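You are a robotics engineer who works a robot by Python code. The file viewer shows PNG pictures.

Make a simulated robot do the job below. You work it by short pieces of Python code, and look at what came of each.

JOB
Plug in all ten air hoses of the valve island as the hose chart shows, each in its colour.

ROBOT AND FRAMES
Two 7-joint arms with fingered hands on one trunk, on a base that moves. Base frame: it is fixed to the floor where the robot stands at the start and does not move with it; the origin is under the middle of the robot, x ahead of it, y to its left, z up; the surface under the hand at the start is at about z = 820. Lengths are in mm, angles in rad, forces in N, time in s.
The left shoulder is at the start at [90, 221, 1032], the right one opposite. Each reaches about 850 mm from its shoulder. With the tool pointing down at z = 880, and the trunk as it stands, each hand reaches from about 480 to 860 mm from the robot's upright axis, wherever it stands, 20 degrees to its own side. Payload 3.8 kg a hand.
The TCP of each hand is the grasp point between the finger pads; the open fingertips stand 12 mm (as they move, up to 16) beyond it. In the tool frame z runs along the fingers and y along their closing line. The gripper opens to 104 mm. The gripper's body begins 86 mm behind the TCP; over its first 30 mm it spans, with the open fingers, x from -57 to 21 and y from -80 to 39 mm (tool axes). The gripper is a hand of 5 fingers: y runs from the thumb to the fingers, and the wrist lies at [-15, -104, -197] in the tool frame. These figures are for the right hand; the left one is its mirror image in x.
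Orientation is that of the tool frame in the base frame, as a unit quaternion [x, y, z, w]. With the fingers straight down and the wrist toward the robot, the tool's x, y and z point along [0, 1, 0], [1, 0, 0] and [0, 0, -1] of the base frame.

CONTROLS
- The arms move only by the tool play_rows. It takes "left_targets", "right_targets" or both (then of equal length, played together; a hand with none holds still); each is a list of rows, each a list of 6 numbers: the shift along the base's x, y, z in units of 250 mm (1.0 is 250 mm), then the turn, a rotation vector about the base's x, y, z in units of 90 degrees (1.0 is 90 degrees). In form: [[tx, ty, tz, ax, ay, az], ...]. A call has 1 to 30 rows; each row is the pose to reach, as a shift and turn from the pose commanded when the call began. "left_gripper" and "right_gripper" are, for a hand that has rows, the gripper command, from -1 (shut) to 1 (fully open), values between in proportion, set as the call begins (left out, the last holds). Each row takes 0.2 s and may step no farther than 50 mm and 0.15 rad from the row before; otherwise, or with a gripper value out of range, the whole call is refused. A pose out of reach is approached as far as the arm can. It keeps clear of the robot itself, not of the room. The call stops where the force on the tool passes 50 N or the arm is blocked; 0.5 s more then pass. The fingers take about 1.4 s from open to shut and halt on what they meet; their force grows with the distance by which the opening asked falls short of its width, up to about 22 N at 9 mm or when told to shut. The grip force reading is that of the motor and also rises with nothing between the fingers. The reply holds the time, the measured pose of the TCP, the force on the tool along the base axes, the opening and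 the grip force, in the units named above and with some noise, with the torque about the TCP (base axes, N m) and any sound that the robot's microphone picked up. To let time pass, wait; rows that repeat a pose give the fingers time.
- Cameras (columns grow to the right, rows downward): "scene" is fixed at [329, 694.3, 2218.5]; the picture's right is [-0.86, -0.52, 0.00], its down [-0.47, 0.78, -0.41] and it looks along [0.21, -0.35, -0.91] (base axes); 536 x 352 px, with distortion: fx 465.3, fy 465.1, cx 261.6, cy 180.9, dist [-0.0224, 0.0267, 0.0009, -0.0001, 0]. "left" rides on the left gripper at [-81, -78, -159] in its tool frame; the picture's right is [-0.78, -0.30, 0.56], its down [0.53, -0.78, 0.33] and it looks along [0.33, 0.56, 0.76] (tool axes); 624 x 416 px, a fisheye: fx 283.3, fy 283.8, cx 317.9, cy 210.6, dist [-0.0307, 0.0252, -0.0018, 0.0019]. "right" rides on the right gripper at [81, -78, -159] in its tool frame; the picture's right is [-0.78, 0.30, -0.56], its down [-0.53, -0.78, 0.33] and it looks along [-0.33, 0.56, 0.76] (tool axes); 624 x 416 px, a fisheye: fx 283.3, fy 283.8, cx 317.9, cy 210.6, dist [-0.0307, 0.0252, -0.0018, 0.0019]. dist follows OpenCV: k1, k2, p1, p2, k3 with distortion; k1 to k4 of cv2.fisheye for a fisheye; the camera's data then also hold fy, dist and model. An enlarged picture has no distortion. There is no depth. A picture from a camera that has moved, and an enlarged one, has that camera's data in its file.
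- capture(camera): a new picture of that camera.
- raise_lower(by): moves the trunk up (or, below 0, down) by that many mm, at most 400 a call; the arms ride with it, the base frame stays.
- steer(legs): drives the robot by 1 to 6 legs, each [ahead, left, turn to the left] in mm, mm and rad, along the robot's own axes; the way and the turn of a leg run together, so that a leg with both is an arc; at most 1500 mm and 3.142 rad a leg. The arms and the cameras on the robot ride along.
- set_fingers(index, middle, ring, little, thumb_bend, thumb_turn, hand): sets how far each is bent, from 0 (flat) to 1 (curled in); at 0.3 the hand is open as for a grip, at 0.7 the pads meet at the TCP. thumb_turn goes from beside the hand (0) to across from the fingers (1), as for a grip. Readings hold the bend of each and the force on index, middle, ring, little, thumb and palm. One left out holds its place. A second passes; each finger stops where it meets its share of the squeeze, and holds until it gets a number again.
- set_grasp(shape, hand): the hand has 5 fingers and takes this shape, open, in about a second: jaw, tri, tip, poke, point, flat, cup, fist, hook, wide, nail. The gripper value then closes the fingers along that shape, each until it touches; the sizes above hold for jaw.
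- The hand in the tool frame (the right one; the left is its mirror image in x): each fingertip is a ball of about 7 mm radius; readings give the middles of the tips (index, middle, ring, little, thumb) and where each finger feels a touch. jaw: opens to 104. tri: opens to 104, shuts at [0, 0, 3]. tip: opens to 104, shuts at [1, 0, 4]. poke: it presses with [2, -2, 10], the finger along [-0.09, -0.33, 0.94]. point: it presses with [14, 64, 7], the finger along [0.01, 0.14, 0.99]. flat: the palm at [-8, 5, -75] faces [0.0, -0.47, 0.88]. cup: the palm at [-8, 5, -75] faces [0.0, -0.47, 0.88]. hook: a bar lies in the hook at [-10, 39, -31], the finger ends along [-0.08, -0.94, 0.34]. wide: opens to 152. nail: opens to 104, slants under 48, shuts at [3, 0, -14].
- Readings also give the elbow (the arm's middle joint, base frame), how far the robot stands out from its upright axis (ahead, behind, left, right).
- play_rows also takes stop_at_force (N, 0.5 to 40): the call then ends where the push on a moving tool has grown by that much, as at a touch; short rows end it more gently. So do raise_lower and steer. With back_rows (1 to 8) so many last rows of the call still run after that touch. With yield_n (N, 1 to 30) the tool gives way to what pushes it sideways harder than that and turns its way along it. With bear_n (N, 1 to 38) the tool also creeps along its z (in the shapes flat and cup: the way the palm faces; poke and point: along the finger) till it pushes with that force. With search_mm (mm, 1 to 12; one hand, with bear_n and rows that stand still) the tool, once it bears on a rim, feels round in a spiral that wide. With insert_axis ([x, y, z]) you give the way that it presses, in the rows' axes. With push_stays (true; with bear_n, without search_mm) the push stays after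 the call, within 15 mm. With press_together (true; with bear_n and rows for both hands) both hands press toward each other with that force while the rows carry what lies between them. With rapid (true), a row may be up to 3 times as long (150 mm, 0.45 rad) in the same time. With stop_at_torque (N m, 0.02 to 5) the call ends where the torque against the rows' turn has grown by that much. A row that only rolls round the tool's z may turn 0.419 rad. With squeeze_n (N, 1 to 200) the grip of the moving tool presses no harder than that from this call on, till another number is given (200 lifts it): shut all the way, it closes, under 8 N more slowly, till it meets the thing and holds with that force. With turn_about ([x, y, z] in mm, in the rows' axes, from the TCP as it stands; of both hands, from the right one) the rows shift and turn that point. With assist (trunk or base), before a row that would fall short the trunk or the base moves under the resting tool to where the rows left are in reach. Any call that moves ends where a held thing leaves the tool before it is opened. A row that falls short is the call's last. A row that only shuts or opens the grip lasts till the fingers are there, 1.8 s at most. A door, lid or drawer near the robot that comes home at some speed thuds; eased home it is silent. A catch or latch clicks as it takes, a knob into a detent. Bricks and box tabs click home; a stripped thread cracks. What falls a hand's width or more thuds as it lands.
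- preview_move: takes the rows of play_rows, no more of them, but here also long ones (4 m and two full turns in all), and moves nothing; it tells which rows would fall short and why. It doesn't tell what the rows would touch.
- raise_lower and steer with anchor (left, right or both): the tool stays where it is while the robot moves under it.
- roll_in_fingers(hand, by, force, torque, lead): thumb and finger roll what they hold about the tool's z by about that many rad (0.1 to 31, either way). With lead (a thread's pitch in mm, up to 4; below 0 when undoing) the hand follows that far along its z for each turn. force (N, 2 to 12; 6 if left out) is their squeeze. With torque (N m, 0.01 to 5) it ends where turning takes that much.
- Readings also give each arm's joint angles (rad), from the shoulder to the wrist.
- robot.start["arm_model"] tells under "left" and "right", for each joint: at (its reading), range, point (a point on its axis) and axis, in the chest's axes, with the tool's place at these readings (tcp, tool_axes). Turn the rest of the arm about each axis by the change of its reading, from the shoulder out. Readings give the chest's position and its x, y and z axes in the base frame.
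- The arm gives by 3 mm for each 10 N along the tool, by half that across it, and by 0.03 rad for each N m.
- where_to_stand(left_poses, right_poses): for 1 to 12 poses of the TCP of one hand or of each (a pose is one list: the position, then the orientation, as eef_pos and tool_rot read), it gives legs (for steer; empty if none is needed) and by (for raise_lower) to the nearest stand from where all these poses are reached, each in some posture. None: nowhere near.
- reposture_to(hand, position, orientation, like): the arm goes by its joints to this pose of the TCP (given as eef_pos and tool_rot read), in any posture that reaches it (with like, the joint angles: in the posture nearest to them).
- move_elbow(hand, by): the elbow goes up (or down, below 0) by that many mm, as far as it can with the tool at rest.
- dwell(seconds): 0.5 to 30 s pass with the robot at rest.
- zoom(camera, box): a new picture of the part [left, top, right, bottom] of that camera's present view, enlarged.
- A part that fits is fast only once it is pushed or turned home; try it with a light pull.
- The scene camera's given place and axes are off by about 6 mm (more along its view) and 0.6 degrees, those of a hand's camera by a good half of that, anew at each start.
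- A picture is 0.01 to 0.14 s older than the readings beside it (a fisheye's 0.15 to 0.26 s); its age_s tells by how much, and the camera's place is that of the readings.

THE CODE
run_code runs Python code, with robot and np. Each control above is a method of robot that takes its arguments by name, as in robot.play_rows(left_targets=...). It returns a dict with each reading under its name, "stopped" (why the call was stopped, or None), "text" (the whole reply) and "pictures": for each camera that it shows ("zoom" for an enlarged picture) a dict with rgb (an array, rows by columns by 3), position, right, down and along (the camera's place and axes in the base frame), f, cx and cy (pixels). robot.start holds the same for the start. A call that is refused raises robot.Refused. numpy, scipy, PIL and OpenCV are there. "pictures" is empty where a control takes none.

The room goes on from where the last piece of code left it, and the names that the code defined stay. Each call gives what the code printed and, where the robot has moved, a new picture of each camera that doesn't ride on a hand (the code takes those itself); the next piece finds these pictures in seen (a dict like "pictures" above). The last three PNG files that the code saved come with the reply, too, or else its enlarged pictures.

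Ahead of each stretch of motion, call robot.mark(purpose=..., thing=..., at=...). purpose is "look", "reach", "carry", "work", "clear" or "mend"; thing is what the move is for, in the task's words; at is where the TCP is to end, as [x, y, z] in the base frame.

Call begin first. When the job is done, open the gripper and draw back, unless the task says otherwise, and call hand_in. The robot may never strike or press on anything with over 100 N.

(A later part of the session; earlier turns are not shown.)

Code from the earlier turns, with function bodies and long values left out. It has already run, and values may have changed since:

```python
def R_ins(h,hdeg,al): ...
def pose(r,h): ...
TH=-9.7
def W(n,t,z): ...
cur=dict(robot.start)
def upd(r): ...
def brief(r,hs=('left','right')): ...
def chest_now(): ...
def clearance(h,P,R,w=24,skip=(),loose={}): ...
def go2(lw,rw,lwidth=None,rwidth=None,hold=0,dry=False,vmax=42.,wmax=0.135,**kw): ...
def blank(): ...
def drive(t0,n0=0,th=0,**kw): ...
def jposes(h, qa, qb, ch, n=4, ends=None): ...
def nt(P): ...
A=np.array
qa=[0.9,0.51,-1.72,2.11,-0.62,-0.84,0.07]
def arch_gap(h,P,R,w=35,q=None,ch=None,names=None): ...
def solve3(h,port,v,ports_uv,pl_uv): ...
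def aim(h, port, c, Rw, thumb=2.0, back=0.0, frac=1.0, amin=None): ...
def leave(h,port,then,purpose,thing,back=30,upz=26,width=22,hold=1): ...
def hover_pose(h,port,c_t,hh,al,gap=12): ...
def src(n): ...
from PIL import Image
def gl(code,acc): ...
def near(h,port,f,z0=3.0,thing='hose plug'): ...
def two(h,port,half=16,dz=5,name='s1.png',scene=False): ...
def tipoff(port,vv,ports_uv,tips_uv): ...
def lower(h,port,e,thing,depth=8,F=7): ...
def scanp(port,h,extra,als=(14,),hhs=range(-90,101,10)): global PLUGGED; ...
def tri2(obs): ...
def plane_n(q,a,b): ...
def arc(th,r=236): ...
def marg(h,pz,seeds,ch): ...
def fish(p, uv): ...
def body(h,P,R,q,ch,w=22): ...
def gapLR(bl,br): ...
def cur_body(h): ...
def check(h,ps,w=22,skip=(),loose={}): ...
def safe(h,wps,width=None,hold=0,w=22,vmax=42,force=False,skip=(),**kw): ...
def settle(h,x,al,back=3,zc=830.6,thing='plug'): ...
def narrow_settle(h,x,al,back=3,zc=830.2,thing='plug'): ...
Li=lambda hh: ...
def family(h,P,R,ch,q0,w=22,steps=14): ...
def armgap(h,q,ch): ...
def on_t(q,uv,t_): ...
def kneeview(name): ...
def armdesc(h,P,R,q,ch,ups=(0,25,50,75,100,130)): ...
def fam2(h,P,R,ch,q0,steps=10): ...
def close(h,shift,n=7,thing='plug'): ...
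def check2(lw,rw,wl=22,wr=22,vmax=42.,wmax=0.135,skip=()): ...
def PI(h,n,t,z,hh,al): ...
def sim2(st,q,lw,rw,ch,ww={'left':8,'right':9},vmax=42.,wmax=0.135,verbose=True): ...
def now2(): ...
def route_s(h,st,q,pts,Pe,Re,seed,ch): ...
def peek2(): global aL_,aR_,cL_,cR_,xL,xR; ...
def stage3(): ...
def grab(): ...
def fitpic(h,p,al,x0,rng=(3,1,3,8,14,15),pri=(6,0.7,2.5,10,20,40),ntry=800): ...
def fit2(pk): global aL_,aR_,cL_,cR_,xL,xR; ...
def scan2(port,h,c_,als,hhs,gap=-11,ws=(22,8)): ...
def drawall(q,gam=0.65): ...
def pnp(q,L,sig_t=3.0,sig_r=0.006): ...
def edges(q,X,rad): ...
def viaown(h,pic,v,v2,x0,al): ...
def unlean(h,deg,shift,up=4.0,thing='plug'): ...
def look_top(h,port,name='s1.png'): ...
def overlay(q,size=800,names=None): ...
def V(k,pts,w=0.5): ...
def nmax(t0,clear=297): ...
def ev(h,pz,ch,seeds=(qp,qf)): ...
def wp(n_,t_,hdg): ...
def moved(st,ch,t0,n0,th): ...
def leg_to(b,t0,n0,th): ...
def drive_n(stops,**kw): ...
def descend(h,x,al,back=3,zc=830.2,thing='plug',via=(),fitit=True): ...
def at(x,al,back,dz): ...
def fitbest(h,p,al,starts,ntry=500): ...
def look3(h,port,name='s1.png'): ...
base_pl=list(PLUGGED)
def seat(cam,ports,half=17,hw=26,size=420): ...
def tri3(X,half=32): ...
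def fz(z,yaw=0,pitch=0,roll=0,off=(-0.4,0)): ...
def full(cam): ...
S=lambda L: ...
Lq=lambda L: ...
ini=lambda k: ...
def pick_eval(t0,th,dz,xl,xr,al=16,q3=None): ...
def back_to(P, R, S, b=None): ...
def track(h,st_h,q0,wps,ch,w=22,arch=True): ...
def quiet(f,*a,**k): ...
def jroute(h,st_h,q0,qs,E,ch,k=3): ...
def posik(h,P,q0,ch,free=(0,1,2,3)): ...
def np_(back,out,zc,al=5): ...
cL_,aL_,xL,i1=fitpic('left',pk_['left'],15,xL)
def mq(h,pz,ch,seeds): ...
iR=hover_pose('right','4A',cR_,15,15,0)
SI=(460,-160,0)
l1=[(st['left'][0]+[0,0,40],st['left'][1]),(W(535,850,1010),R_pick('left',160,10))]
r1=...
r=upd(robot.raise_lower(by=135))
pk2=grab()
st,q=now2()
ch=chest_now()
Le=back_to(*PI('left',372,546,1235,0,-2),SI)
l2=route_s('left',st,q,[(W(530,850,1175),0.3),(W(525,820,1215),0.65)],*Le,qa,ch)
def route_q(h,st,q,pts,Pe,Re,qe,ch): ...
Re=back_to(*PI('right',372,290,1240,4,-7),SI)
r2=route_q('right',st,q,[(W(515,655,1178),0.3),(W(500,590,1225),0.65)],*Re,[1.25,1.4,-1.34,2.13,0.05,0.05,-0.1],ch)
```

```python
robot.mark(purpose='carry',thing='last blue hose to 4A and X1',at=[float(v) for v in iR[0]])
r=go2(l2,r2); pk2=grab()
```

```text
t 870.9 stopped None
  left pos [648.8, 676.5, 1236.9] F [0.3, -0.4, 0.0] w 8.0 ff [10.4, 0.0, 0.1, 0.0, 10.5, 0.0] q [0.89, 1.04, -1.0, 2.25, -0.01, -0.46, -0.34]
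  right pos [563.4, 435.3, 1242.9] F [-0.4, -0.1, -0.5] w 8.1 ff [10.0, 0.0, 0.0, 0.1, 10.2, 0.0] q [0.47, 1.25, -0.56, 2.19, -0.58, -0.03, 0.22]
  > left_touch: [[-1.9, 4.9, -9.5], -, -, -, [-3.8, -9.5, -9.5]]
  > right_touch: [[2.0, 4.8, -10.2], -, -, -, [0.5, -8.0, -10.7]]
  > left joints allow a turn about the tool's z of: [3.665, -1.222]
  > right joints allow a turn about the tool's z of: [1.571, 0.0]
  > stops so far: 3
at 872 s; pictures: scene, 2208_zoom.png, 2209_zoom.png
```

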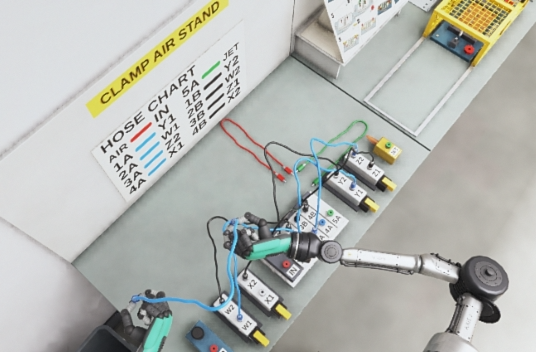

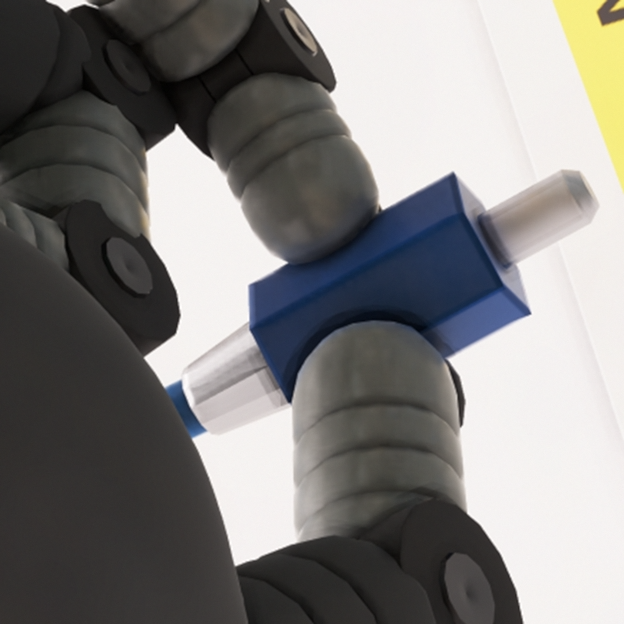

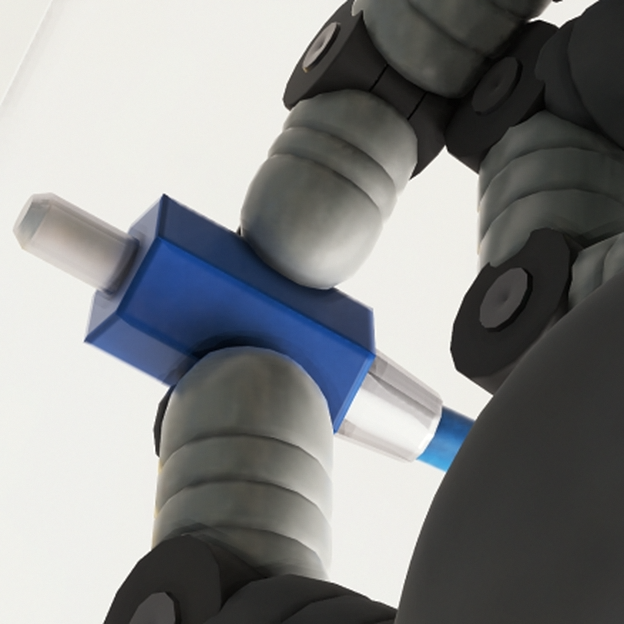

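```python
fit2(grab())
st1,q1=now2(); ch=chest_now()
for s in np.linspace(0,1,6):
    s2,c2=moved(st1,ch,781-s*321,-13-s*147,-9.7+9.7*s)
    print(round(s,2),[ (nt(s2[h][0]),arch_gap(h,*s2[h],9,q1[h],c2)[0][:3]) for h in s2])
```

```text
left [  3.7  -0.3  -4.6   3.1  -2.3 -12.4] score 0.36 centre [-5.6 -1.  -7.1] axis [-0.974  0.054  0.22 ] alpha 12.7
right [ 2.4  0.5 -6.1 -5.3  2.7 17.5] score 0.31 centre [ 3.8 -1.2 -5.9] axis [0.943 0.092 0.319] alpha 18.6
0.0 [([526, 776, 1237], (245, 'B2', 'idx')), ([482, 524, 1243], (73, 'K2', 'cam'))]
0.2 [([496, 730, 1237], (210, 'B2', 'idx')), ([461, 477, 1243], (69, 'K2', 'thumb'))]
0.4 [([466, 684, 1237], (184, 'B2', 'idx')), ([440, 430, 1243], (73, 'K2', 'thumb'))]
0.6 [([435, 638, 1237], (173, 'B2', 'idx')), ([418, 383, 1243], (85, 'K2', 'idx'))]
0.8 [([404, 592, 1237], (155, 'K2', 'idx')), ([395, 336, 1243], (99, 'K2', 'idx'))]
1.0 [([372, 546, 1237], (137, 'K2', 'idx')), ([371, 290, 1243], (110, 'K4', 'thumb'))]
at 872 s; pictures: s1.png
```

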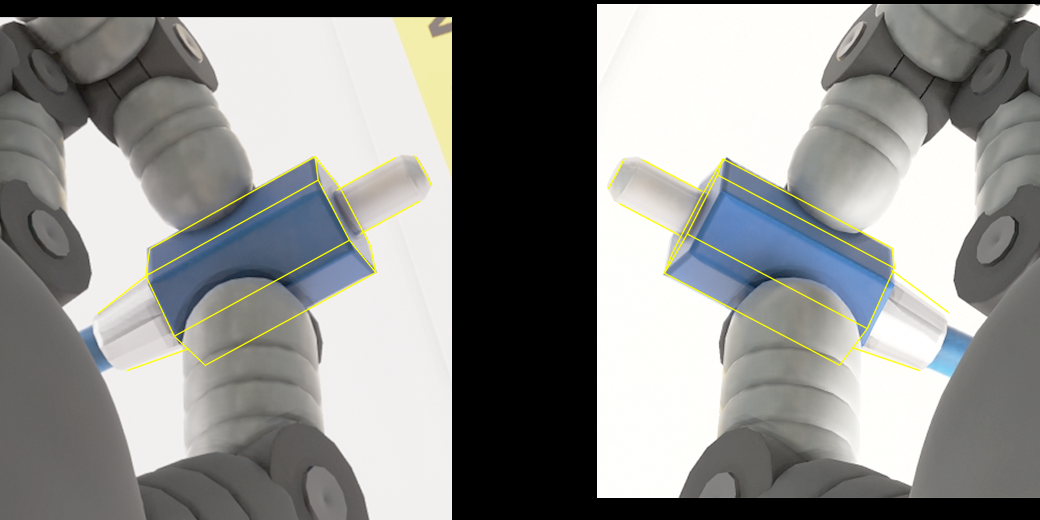

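```python
r=drive(*SI); pk2=grab()
cL_,aL_,xL,i1=fitpic('left',pk2['left'],15,xL)
cR_,aR_,xR,i2=fitbest('right',pk2['right'],16,[[2.3,0.4,-5.2,1,-11,7],[2.3,0.4,-5.2,1,-5,0]])
Image.fromarray(np.hstack([i1,i2])).save('s1.png')
```

```text
t 875.5 stopped None
  left pos [458.2, 474.9, 1237.1] F [-0.6, -1.0, 0.1] w 8.1 ff [10.4, 0.1, 0.0, 0.1, 10.4, 0.0] q [0.89, 1.04, -0.99, 2.25, -0.02, -0.46, -0.34]
  right pos [414.5, 222.4, 1241.4] F [-0.1, -0.1, -0.7] w 8.1 ff [8.2, 0.1, 0.0, 0.1, 7.7, 0.0] q [0.47, 1.25, -0.56, 2.19, -0.58, -0.04, 0.22]
  > left_touch: [[-1.4, 5.2, -10.5], -, -, -, [-4.3, -8.8, -10.2]]
  > right_touch: [[2.5, 6.0, -9.5], -, -, -, [3.6, -7.6, -10.9]]
  > stops so far: 3
base n,t,th -161.6 462.8 0.13
left [  3.8  -0.4  -4.    5.4   3.9 -18.7] score 0.32 centre [-5.9 -1.1 -7.7] axis [-0.942  0.094  0.322] alpha 18.8
right [ 2.1  0.4 -6.6 -0.4 -3.1  8.8] score 0.34 centre [ 3.4 -1.1 -5.6] axis [0.975 0.007 0.224] alpha 12.9
at 876 s; pictures: scene, s1.png
```

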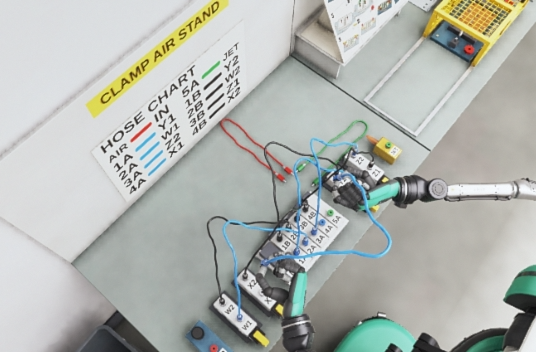

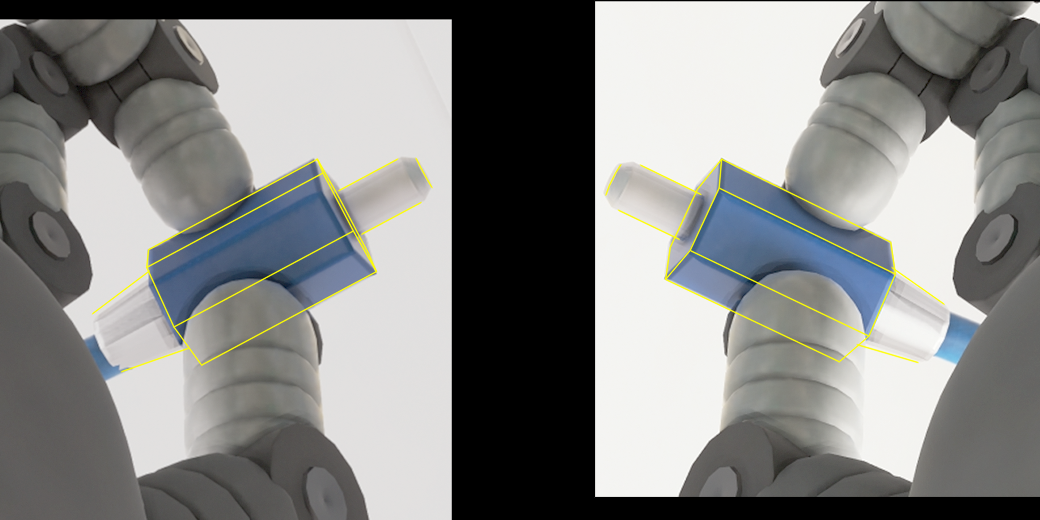

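```python
hR=hover_pose('right','4A',cR_,13,12,14); hL=hover_pose('left','X1',cL_,-8,15,16)
lw=[PI('left',352,546,1140,-2,16),PI('left',350,546,1020,-6,23),(hL[0]+[0,0,25],R_ins('left',TH-8,18)),hL]
rw=[PI('right',345,278,1140,8,12),PI('right',342,264,1020,12,20),(hR[0]+[-6,-3,28],R_ins('right',TH+13,15)),hR]
ok=check2(lw,rw,wl=8,wr=8); blank()
```

```text
10 rows; hands (167, 'idx', 'idx', 0)
  left margin 0.25 fixed [(34.9, 'cX1', 'thumb', 9), (35.3, 'Warm', 'cam', 9)] arches [(39, 'B2', 'thumb', [383, 623, 973], 7), (60, 'K2', 'thumb', [434, 542, 940], 8), (87, 'K1', 'thumb', [435, 639, 918], 9)]
  right margin 0.31 fixed [(15.0, 'P3A', 'idx', 9), (22.3, 'h3A', 'idx', 9)] arches [(14, 'B4', 'idx', [371, 300, 938], 8), (53, 'B2', 'idx', [368, 351, 918], 9), (63, 'K2', 'thumb', [432, 269, 918], 9)]
10 rows: ['every row is in reach']
at 876 s; pictures: scene, b.png
```

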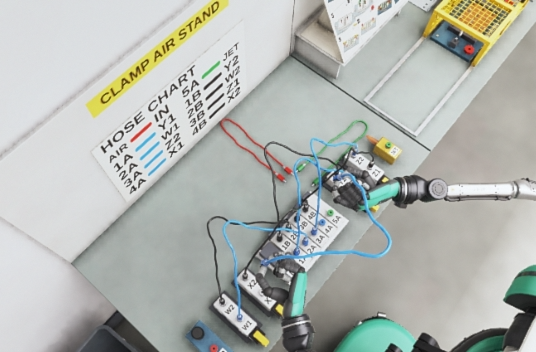

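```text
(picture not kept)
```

```python
r=go2(lw,rw,hold=1,vmax=36)
v=look3('right','4A'); pk2=grab()
```

```text
t 878.2 stopped None
  left pos [464.5, 470.9, 926.1] F [0.2, -0.2, -0.5] w 8.1 ff [10.3, 0.0, 0.0, 0.0, 9.4, 0.0] q [0.44, 0.76, -0.98, 1.65, -0.06, 0.08, -0.58]
  right pos [414.0, 204.6, 922.7] F [-0.5, -0.3, 0.4] w 8.1 ff [8.0, 0.1, 0.0, 0.1, 7.4, 0.0] q [0.23, 0.85, -0.65, 1.52, -0.48, 0.5, -0.23]
  > left_touch: [[-1.6, 6.4, -8.4], -, -, -, [-3.6, -7.3, -9.8]]
  > right_touch: [[1.0, 6.3, -8.9], -, -, -, [2.6, -7.4, -11.3]]
  > left joints allow a turn about the tool's z of: [4.014, -2.094]
  > right joints allow a turn about the tool's z of: [2.443, -0.524]
  > stops so far: 3
at 879 s; pictures: scene, s1.png
```

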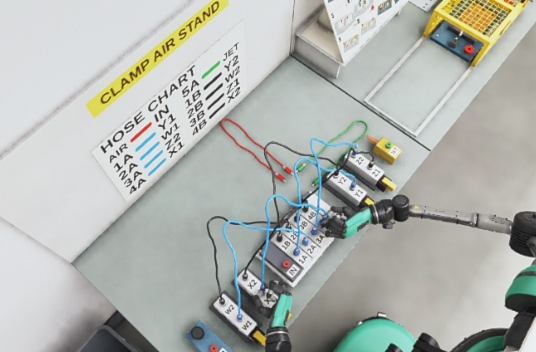

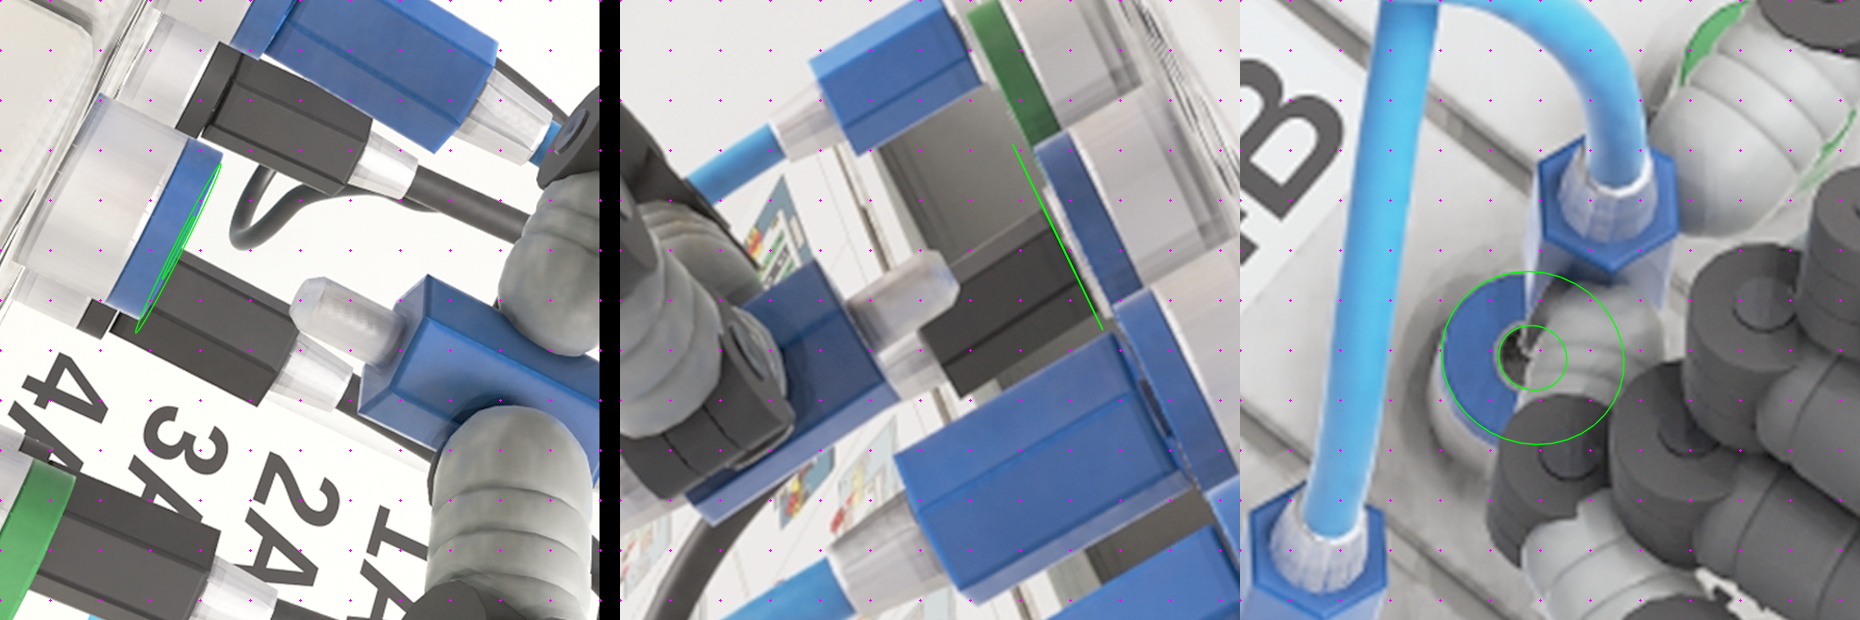

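```python
c,Rw=solve3('right','4A',v,[(180,237),(460,242),(287,355)],[[(298,298),(397,345),None,None],[(328,272),(240,328),(58,453),None],[None,None,(369,206),(377,177)]])
f=aim('right','4A',c,Rw,thumb=1.0); P_,R_=f(-11); print(np.degrees(np.arcsin(-R_[2,2])),clearance('right',P_,R_,9,skip=('4A',))[:3],clearance('right',P_,R_,22,skip=('4A',))[:3]); blank()
```

```text
res [-0.4  0.4 -1.1 -1.   1.3 -0.5  0.3 -0.2 -4.4 -0.9 -1.2 -0.2 -1.3 -0.8]
cam shifts [array([ 0.5, -0.9,  0.3]), array([-1.3, -0.3,  1.9]), array([-0.5, -0.1, -0. ])]
lean fwd,left [1.9, 2.8] tip-port d,left,z [-3.2 -2.2 13.1]
10.223760801556745 [(5.1, 'c5A', 'thumb'), (9.0, 'P3A', 'idx'), (9.8, 'isl', 'thumb')] [(4.5, 'c5A', 'thumb'), (4.8, 'P3A', 'idx'), (9.8, 'isl', 'thumb')]
at 879 s; pictures: b.png
```

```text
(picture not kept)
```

```python
r=near('right','4A',f,thing='blue plug'); vv=two('right','4A',half=14,dz=3)
```

```text
clear [(4.5, 'c5A', 'thumb', 2), (4.8, 'P3A', 'idx', 2), (9.8, 'isl', 'thumb', 2)]
t 879.5 stopped None
  right pos [416.6, 206.7, 913.5] F [0.0, 1.2, -0.8] w 8.1 ff [8.0, 0.0, 0.0, 0.0, 7.4, 0.0] q [0.2, 0.77, -0.6, 1.43, -0.44, 0.6, -0.31]
  > left_touch: [[-0.4, 5.7, -8.6], -, -, -, [-4.2, -7.7, -10.2]]
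  > right_touch: [[0.3, 6.0, -9.0], -, -, -, [3.3, -8.0, -11.2]]
  > right joints allow a turn about the tool's z of: [2.443, -0.698]
  > stops so far: 3
at 880 s; pictures: scene, s1.png
```

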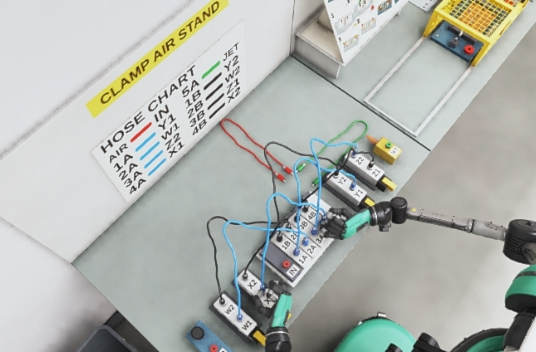

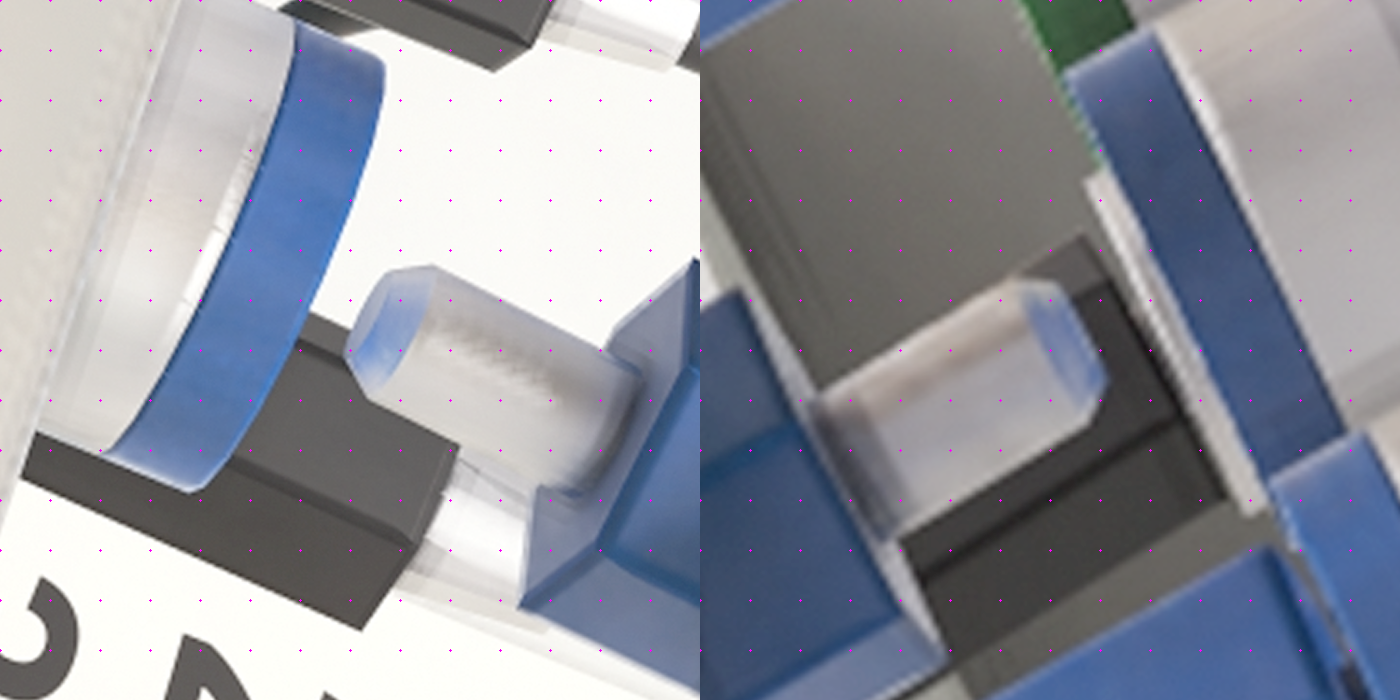

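```python
e=tipoff('4A',vv,[(288,277),(467,285)],[(372,316),(383,332)])
r=lower('right','4A',e,'blue plug'); v=look3('right','4A')
```

```text
tip - mouth [ 0.02 -0.13  3.78]
t 880.9 stopped None
  right pos [415.8, 207.4, 904.8] F [1.8, 3.9, 4.9] w 8.1 ff [17.3, 0.0, 0.1, 0.0, 12.4, 0.1] q [0.2, 0.74, -0.6, 1.39, -0.44, 0.62, -0.34]
  > left_touch: [[-1.3, 6.1, -8.7], -, -, -, [-3.4, -7.7, -10.3]]
  > right_touch: [[8.0, 6.4, -8.3], -, -, -, [4.9, -7.7, -9.9]]
  > right joints allow a turn about the tool's z of: [2.618, -0.698]
  > stops so far: 3
tip depth -4.9
at 881 s; pictures: scene, s1.png
```

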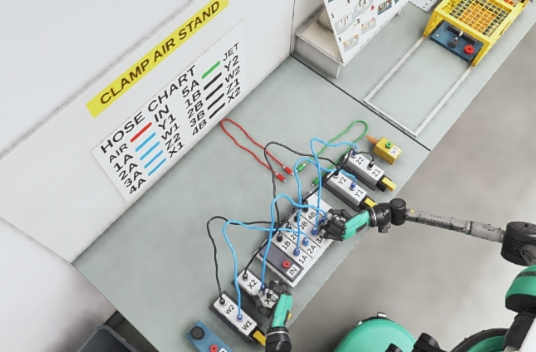

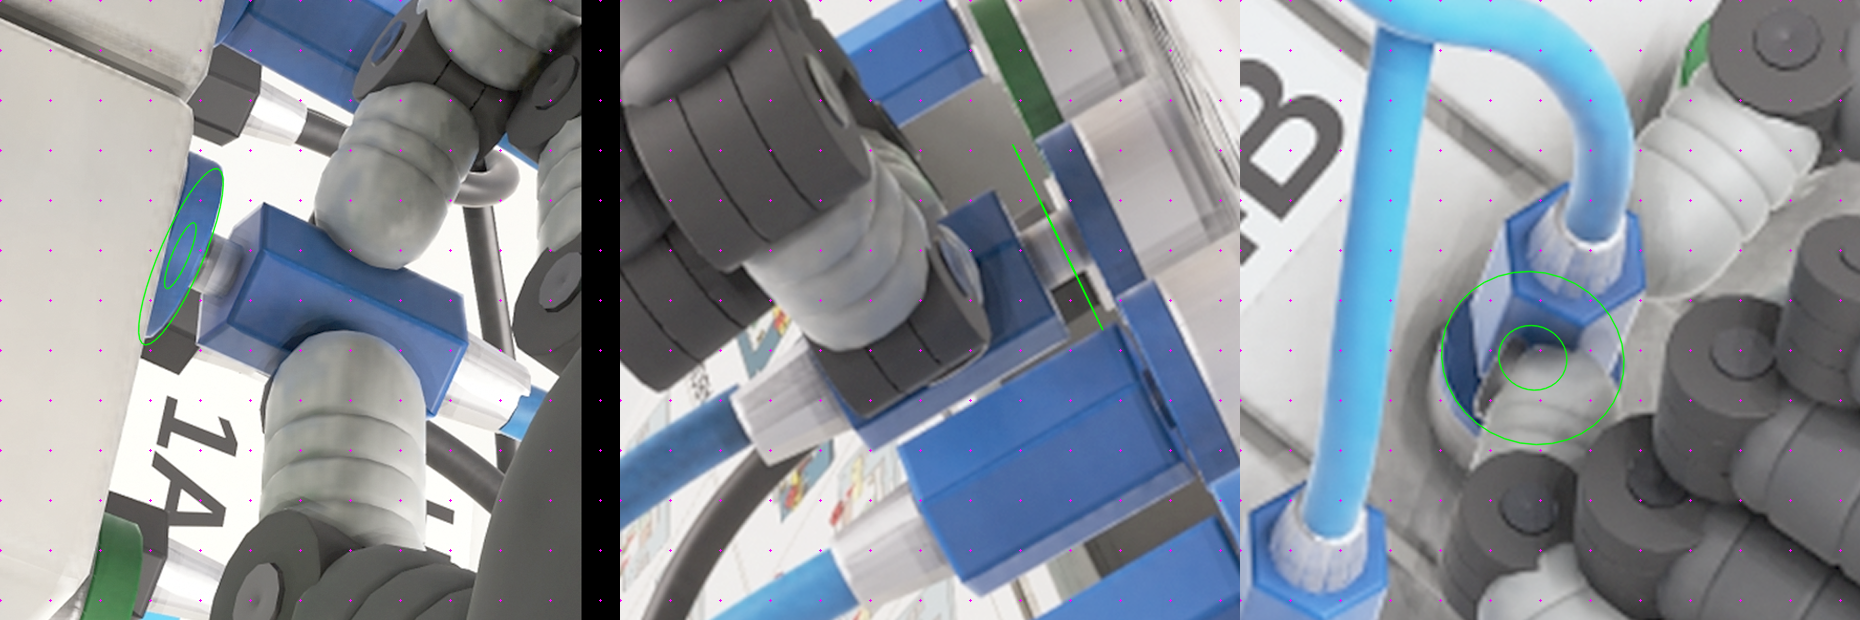

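```python
def pull2(h,port,F=6.0):
    f0=cur[h+'_ft_force'][2]; up=(f0+F)*0.6
    robot.mark(purpose='work',thing='light pull on the plug in '+port,at=[float(v) for v in np.array(cur[h+'_eef_pos'])+[0,0,4]])
    r=upd(robot.play_rows(**{h+'_targets':[[0,0,up*s/250,0,0,0] for s in (0.4,0.75,1,1,1)]})); brief(r,[h]); return r
def press2(h,port,thing,shift=(0,0,0),F=26,n=5):
    P,R=pose(cur,h); robot.mark(purpose='work',thing='press '+thing+' home in '+port,at=[float(v) for v in P+[0,0,-6]])
    r=upd(robot.play_rows(**{h+'_targets':[[shift[0]/250,shift[1]/250,shift[2]/250,0,0,0]]*n},bear_n=F,insert_axis=[0,0,-1])); brief(r,[h]); ok='snap' in r['text']
    if ok: pull2(h,port)
    return ok
ok=press2('right','4A','the blue plug',shift=(0.8,1.8,0)); v=look3('right','4A')
```

```text
t 882.6 stopped None
  right pos [416.3, 207.6, 893.3] F [-2.6, -1.8, 18.4] w 7.8 ff [22.2, 0.0, 0.1, 0.0, 26.3, 0.1] q [0.21, 0.71, -0.6, 1.34, -0.44, 0.65, -0.36]
  > left_mean force: [-0.31, 0.16, -0.31]
  > left_touch: [[-1.6, 5.5, -9.0], -, -, -, [-3.2, -8.3, -10.5]]
  > right_mean force: [-1.89, -1.68, 15.17]
  > right_touch: [[-0.4, 5.7, -8.9], -, -, -, [-2.2, -6.8, -10.8]]
  > right joints allow a turn about the tool's z of: [2.618, -0.698]
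  > heard: snap
  > stops so far: 3
t 883.9 stopped None
  right pos [415.6, 208.1, 896.9] F [0.1, -1.8, -3.4] w 7.8 ff [19.0, 0.1, 0.0, 0.0, 21.6, 0.0] q [0.21, 0.73, -0.6, 1.37, -0.44, 0.62, -0.35]
  > left_mean force: [-0.32, -0.22, -0.62]
  > left_touch: [[-1.4, 6.0, -8.8], -, -, -, [-2.8, -7.2, -10.4]]
  > right_mean force: [-0.66, -1.51, -3.69]
  > right_touch: [[1.9, 6.1, -9.6], -, -, -, [3.0, -7.8, -9.8]]
  > right joints allow a turn about the tool's z of: [2.618, -0.698]
  > stops so far: 3
at 884 s; pictures: scene, s1.png
```

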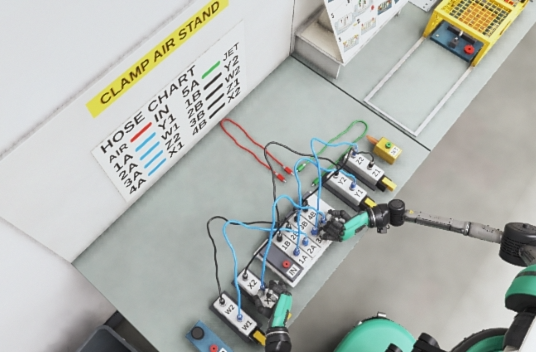

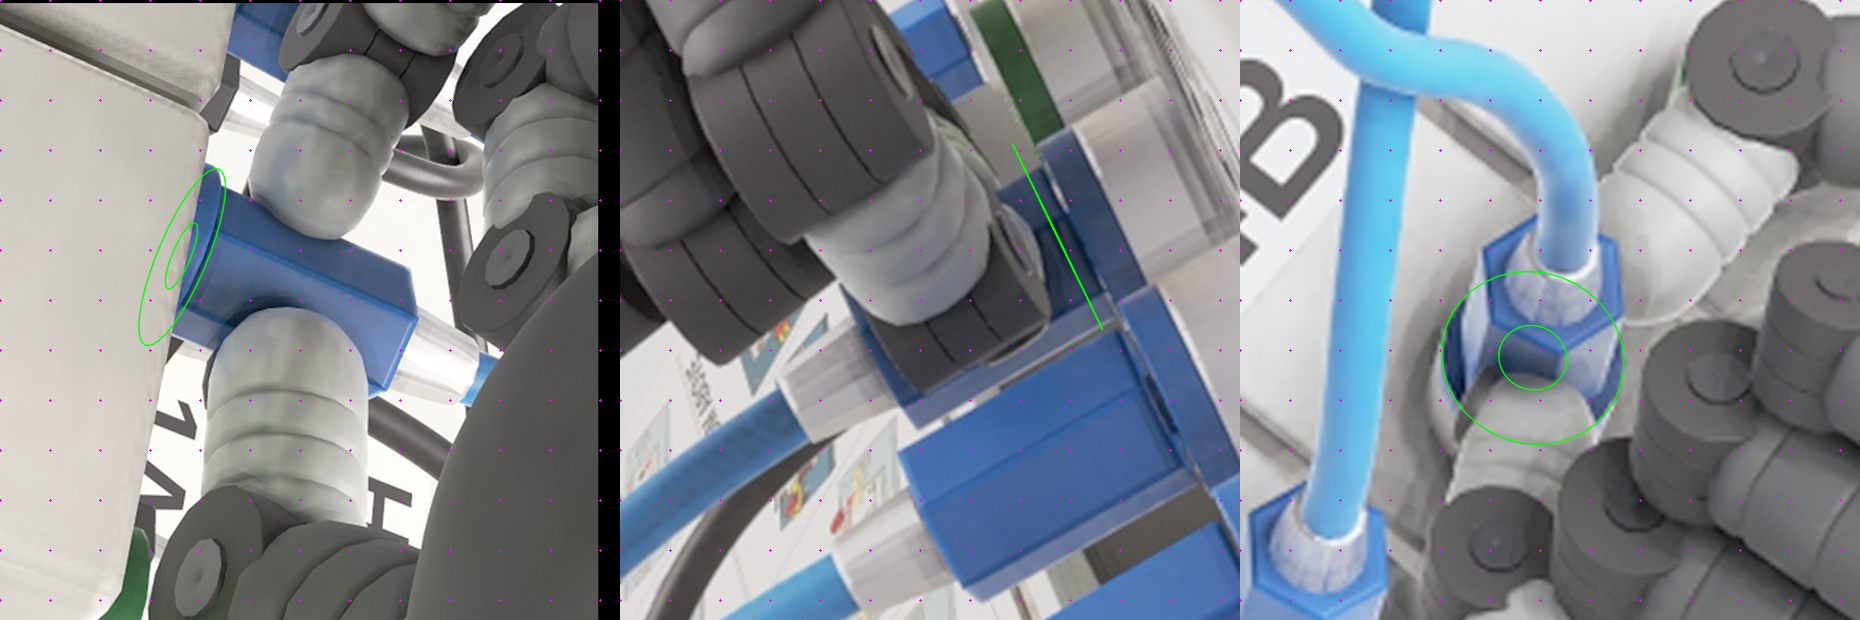

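```python
r=upd(robot.play_rows(right_targets=[[0,-0.5/250,1.8/250,0,0,0]]*2)); brief(r,['right'])
if r['right_ft_force'][2]<-4.5:
    r=leave('right','4A',None,None,None,back=42,upz=40,width=20); base_pl.append('4A')
    v=look3('left','X1')
else: v=look3('right','4A')
```

```text
t 884.3 stopped None
  right pos [415.8, 207.8, 897.2] F [-2.0, 0.1, -7.6] w 7.8 ff [19.3, 0.0, 0.0, 0.0, 21.2, 0.1] q [0.21, 0.73, -0.6, 1.37, -0.44, 0.62, -0.34]
  > left_touch: [[-1.5, 6.3, -9.5], -, -, -, [-2.8, -8.1, -10.2]]
  > right_touch: [[2.1, 5.9, -9.0], -, -, -, [3.3, -8.6, -10.1]]
  > right joints allow a turn about the tool's z of: [2.618, -0.698]
  > stops so far: 3
t 886.1 stopped None
  right pos [373.2, 204.8, 938.2] F [-0.5, 1.2, -0.9] w 21.1 ff [0.0, 0.0, 0.0, 0.0, 0.0, 0.0] q [0.02, 0.89, -0.5, 1.65, -0.38, 0.53, -0.32]
  > left_touch: [[-0.3, 6.3, -9.9], -, -, -, [-2.7, -8.0, -9.9]]
  > right joints allow a turn about the tool's z of: [2.618, -0.524]
  > stops so far: 3
at 886 s; pictures: scene, s1.png
```

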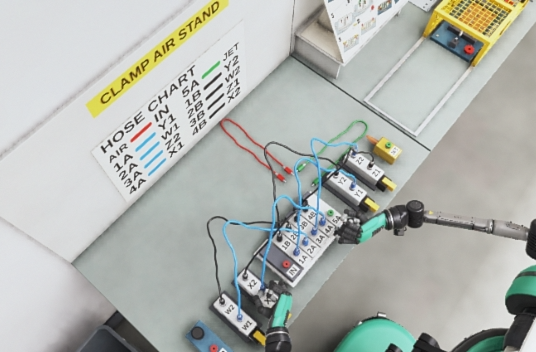

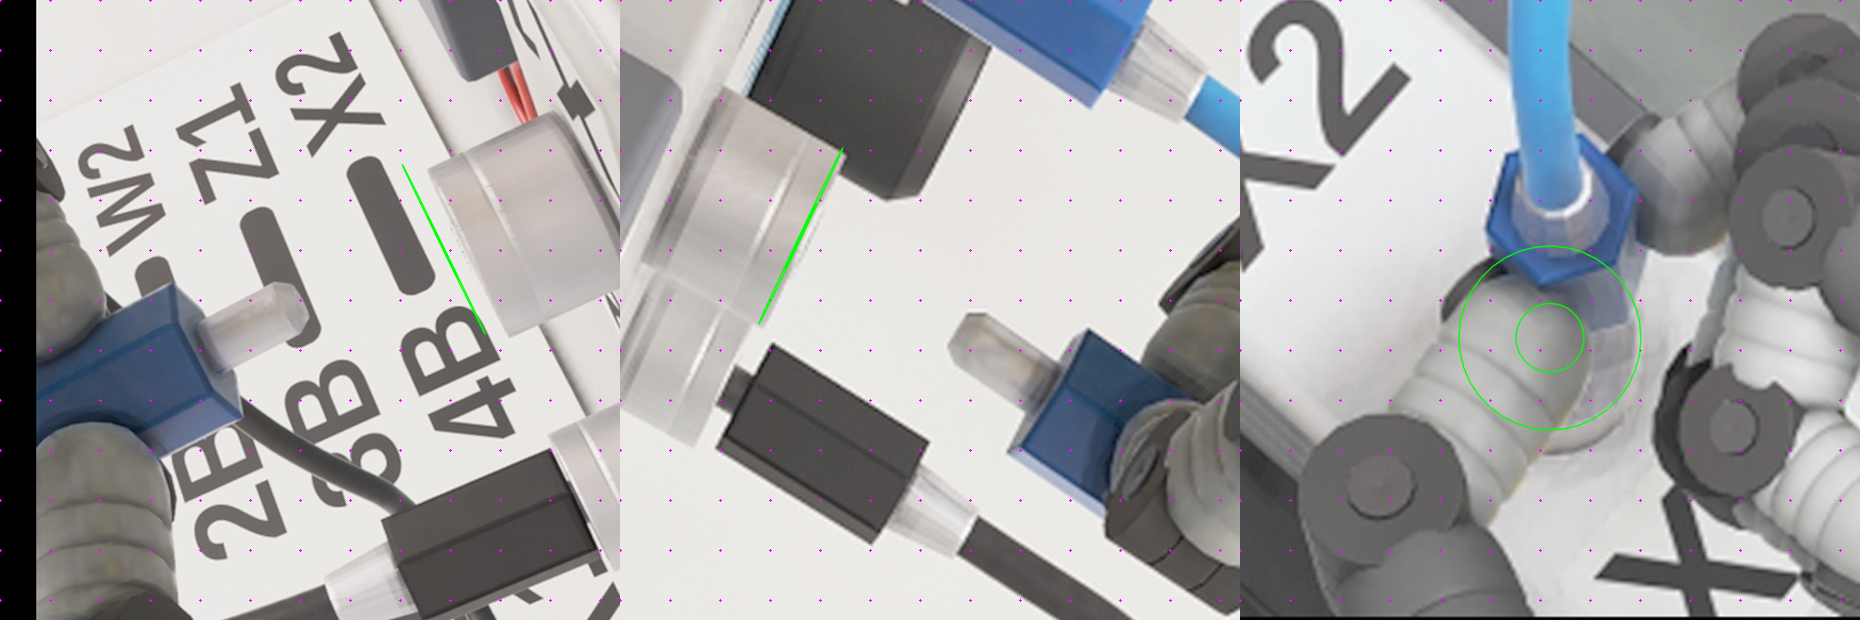

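```python
c,Rw=solve3('left','X1',v,[(468,253),(183,238),None],[[(299,298),(207,345),None,None],[(340,332),(428,392),None,None],[None,None,(322,211),(315,193)]])
f=aim('left','X1',c,Rw,thumb=1.0); P_,R_=f(-11); print(np.degrees(np.arcsin(-R_[2,2])),clearance('left',P_,R_,9,skip=('X1',))[:3]); blank()
```

```text
res [-0.7 -0.  -0.8  0.5 -1.4  0.2 -0.1 -0.8 -0.5  0.6  0.3 -0.6]
cam shifts [array([-1. , -1.1,  2.1]), array([-0.1,  0. , -0.3]), array([0., 0., 0.])]
lean fwd,left [2.8, 1.5] tip-port d,left,z [-0.4 -3.3 17.8]
12.090419865003328 [(17.7, 'X', 'thumb'), (18.8, 'W', 'thumb'), (23.5, 'Xarm', 'palm')]
at 886 s; pictures: b.png
```

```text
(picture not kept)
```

```python
r=near('left','X1',f,thing='blue plug'); vv=two('left','X1',half=14,dz=3)
```

```text
clear [(17.8, 'X', 'thumb', 3), (18.8, 'W', 'thumb', 3), (23.5, 'Xarm', 'palm', 3)]
t 887.5 stopped None
  left pos [465.3, 472.7, 911.0] F [0.5, 0.1, -0.6] w 8.1 ff [9.9, 0.1, 0.0, 0.0, 9.6, 0.0] q [0.36, 0.71, -0.91, 1.58, -0.1, 0.15, -0.64]
  > left_touch: [[-1.0, 6.3, -9.7], -, -, -, [-3.2, -8.6, -10.5]]
  > left joints allow a turn about the tool's z of: [4.014, -2.269]
  > stops so far: 3
at 887 s; pictures: scene, s1.png
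```

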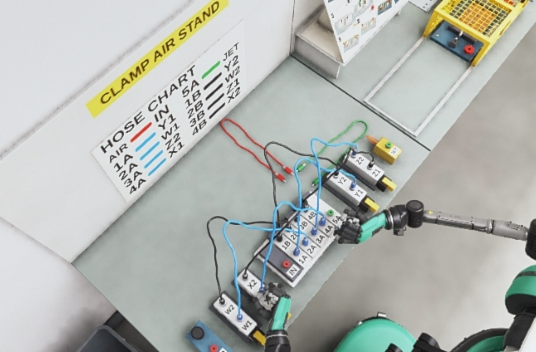

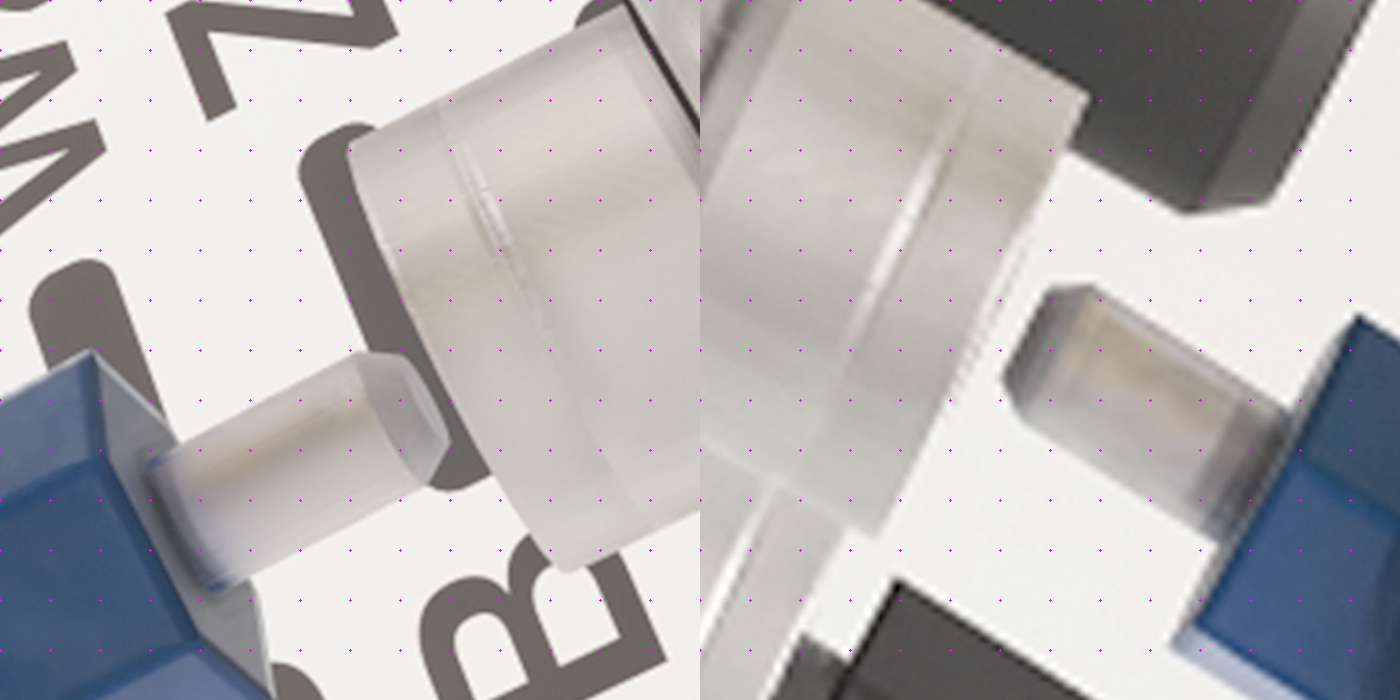

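```python
e=tipoff('X1',vv,[(457,362),(281.5,318)],[(427,398),(324,333)])
r=lower('left','X1',e,'blue plug'); v=look3('left','X1')
```

```text
tip - mouth [0.21 0.83 1.72]
t 888.8 stopped None
  left pos [463.7, 472.6, 904.2] F [-0.5, -0.2, 5.4] w 7.9 ff [14.0, 0.0, 0.0, 0.1, 14.4, 0.0] q [0.35, 0.69, -0.9, 1.55, -0.1, 0.17, -0.65]
  > left_touch: [[-1.9, 5.8, -9.3], -, -, -, [-2.1, -8.2, -8.9]]
  > left joints allow a turn about the tool's z of: [4.014, -2.269]
  > stops so far: 3
tip depth -5.1
at 889 s; pictures: scene, s1.png
```

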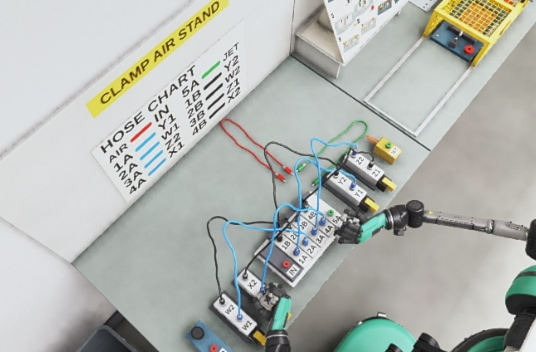

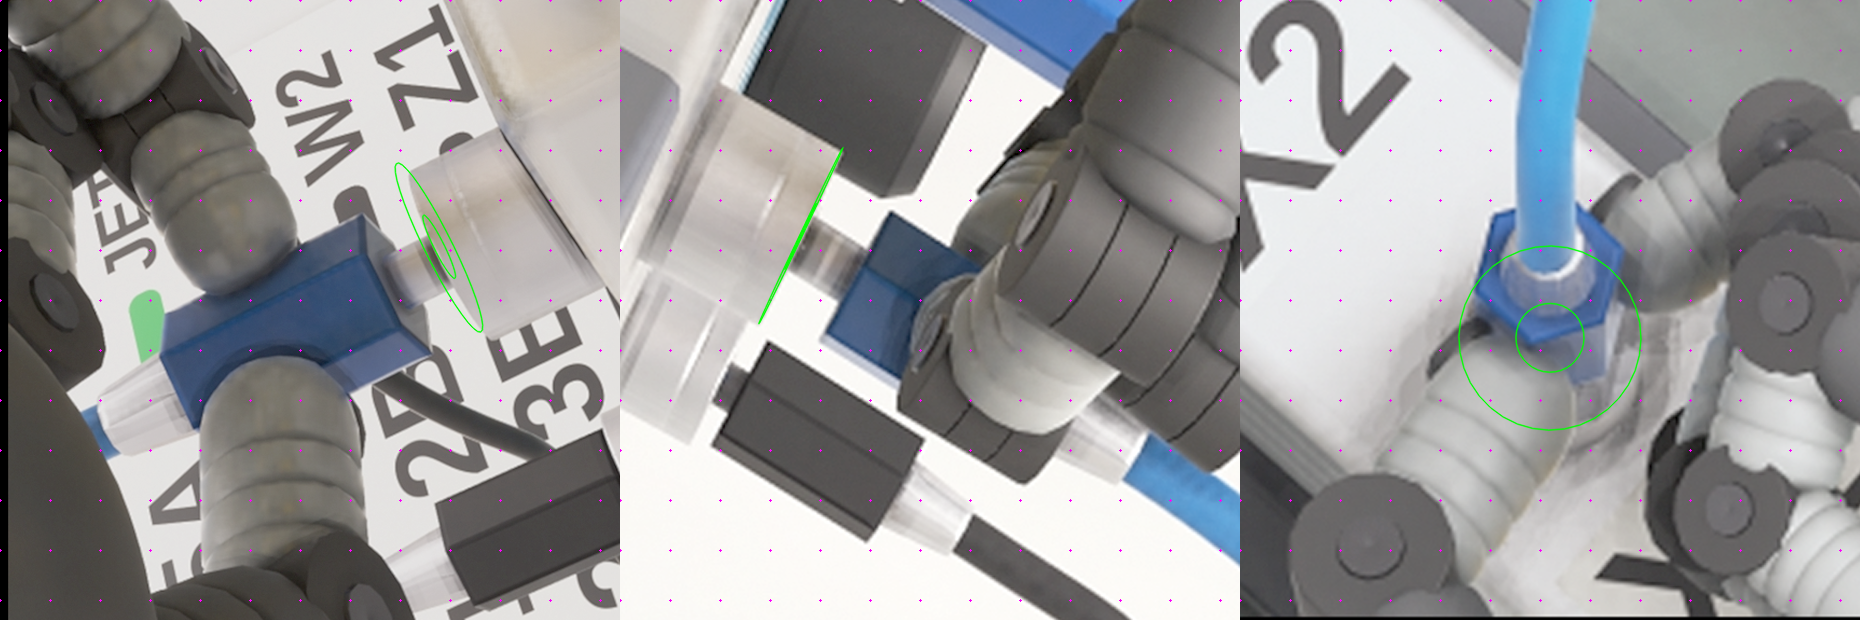

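```python
def pull2(h,port,F=8.0):
    f0=cur[h+'_ft_force'][2]; up=(f0+F)*0.6
    robot.mark(purpose='work',thing='light pull on the plug in '+port,at=[float(v) for v in np.array(cur[h+'_eef_pos'])+[0,0,4]])
    r=upd(robot.play_rows(**{h+'_targets':[[0,0,up*s/250,0,0,0] for s in (0.4,0.75,1,1,1)]})); brief(r,[h]); return r
ok=press2('left','X1','the blue plug',shift=(-0.5,0.5,0))
a=seat('right',['X1','W1','W2','4A'],size=440,hw=14); Image.fromarray(a).save('s1.png')
```

```text
t 890.2 stopped None
  left pos [464.6, 472.5, 893.6] F [-0.9, 0.4, 16.5] w 8.1 ff [21.3, 0.0, 0.1, 0.0, 23.9, 0.0] q [0.34, 0.66, -0.9, 1.51, -0.12, 0.2, -0.67]
  > left_mean force: [-0.24, 0.77, 14.87]
  > left_touch: [[-3.2, 5.6, -8.8], -, -, -, [0.3, -6.6, -9.6]]
  > right_mean force: [0.33, 0.01, -0.16]
  > left joints allow a turn about the tool's z of: [4.014, -2.269]
  > heard: snap
  > stops so far: 3
t 891.2 stopped None
  left pos [464.2, 473.8, 897.9] F [0.2, 0.0, -6.7] w 7.1 ff [21.0, 0.0, 0.0, 0.1, 21.0, 0.1] q [0.35, 0.68, -0.9, 1.54, -0.11, 0.17, -0.66]
  > left_mean force: [0.47, 0.08, -5.64]
  > left_touch: [[-2.7, 5.9, -9.3], -, -, -, [-3.4, -8.6, -10.7]]
  > right_mean force: [0.05, -0.28, 0.05]
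  > left joints allow a turn about the tool's z of: [4.014, -2.269]
  > stops so far: 3
at 891 s; pictures: scene, s1.png
```

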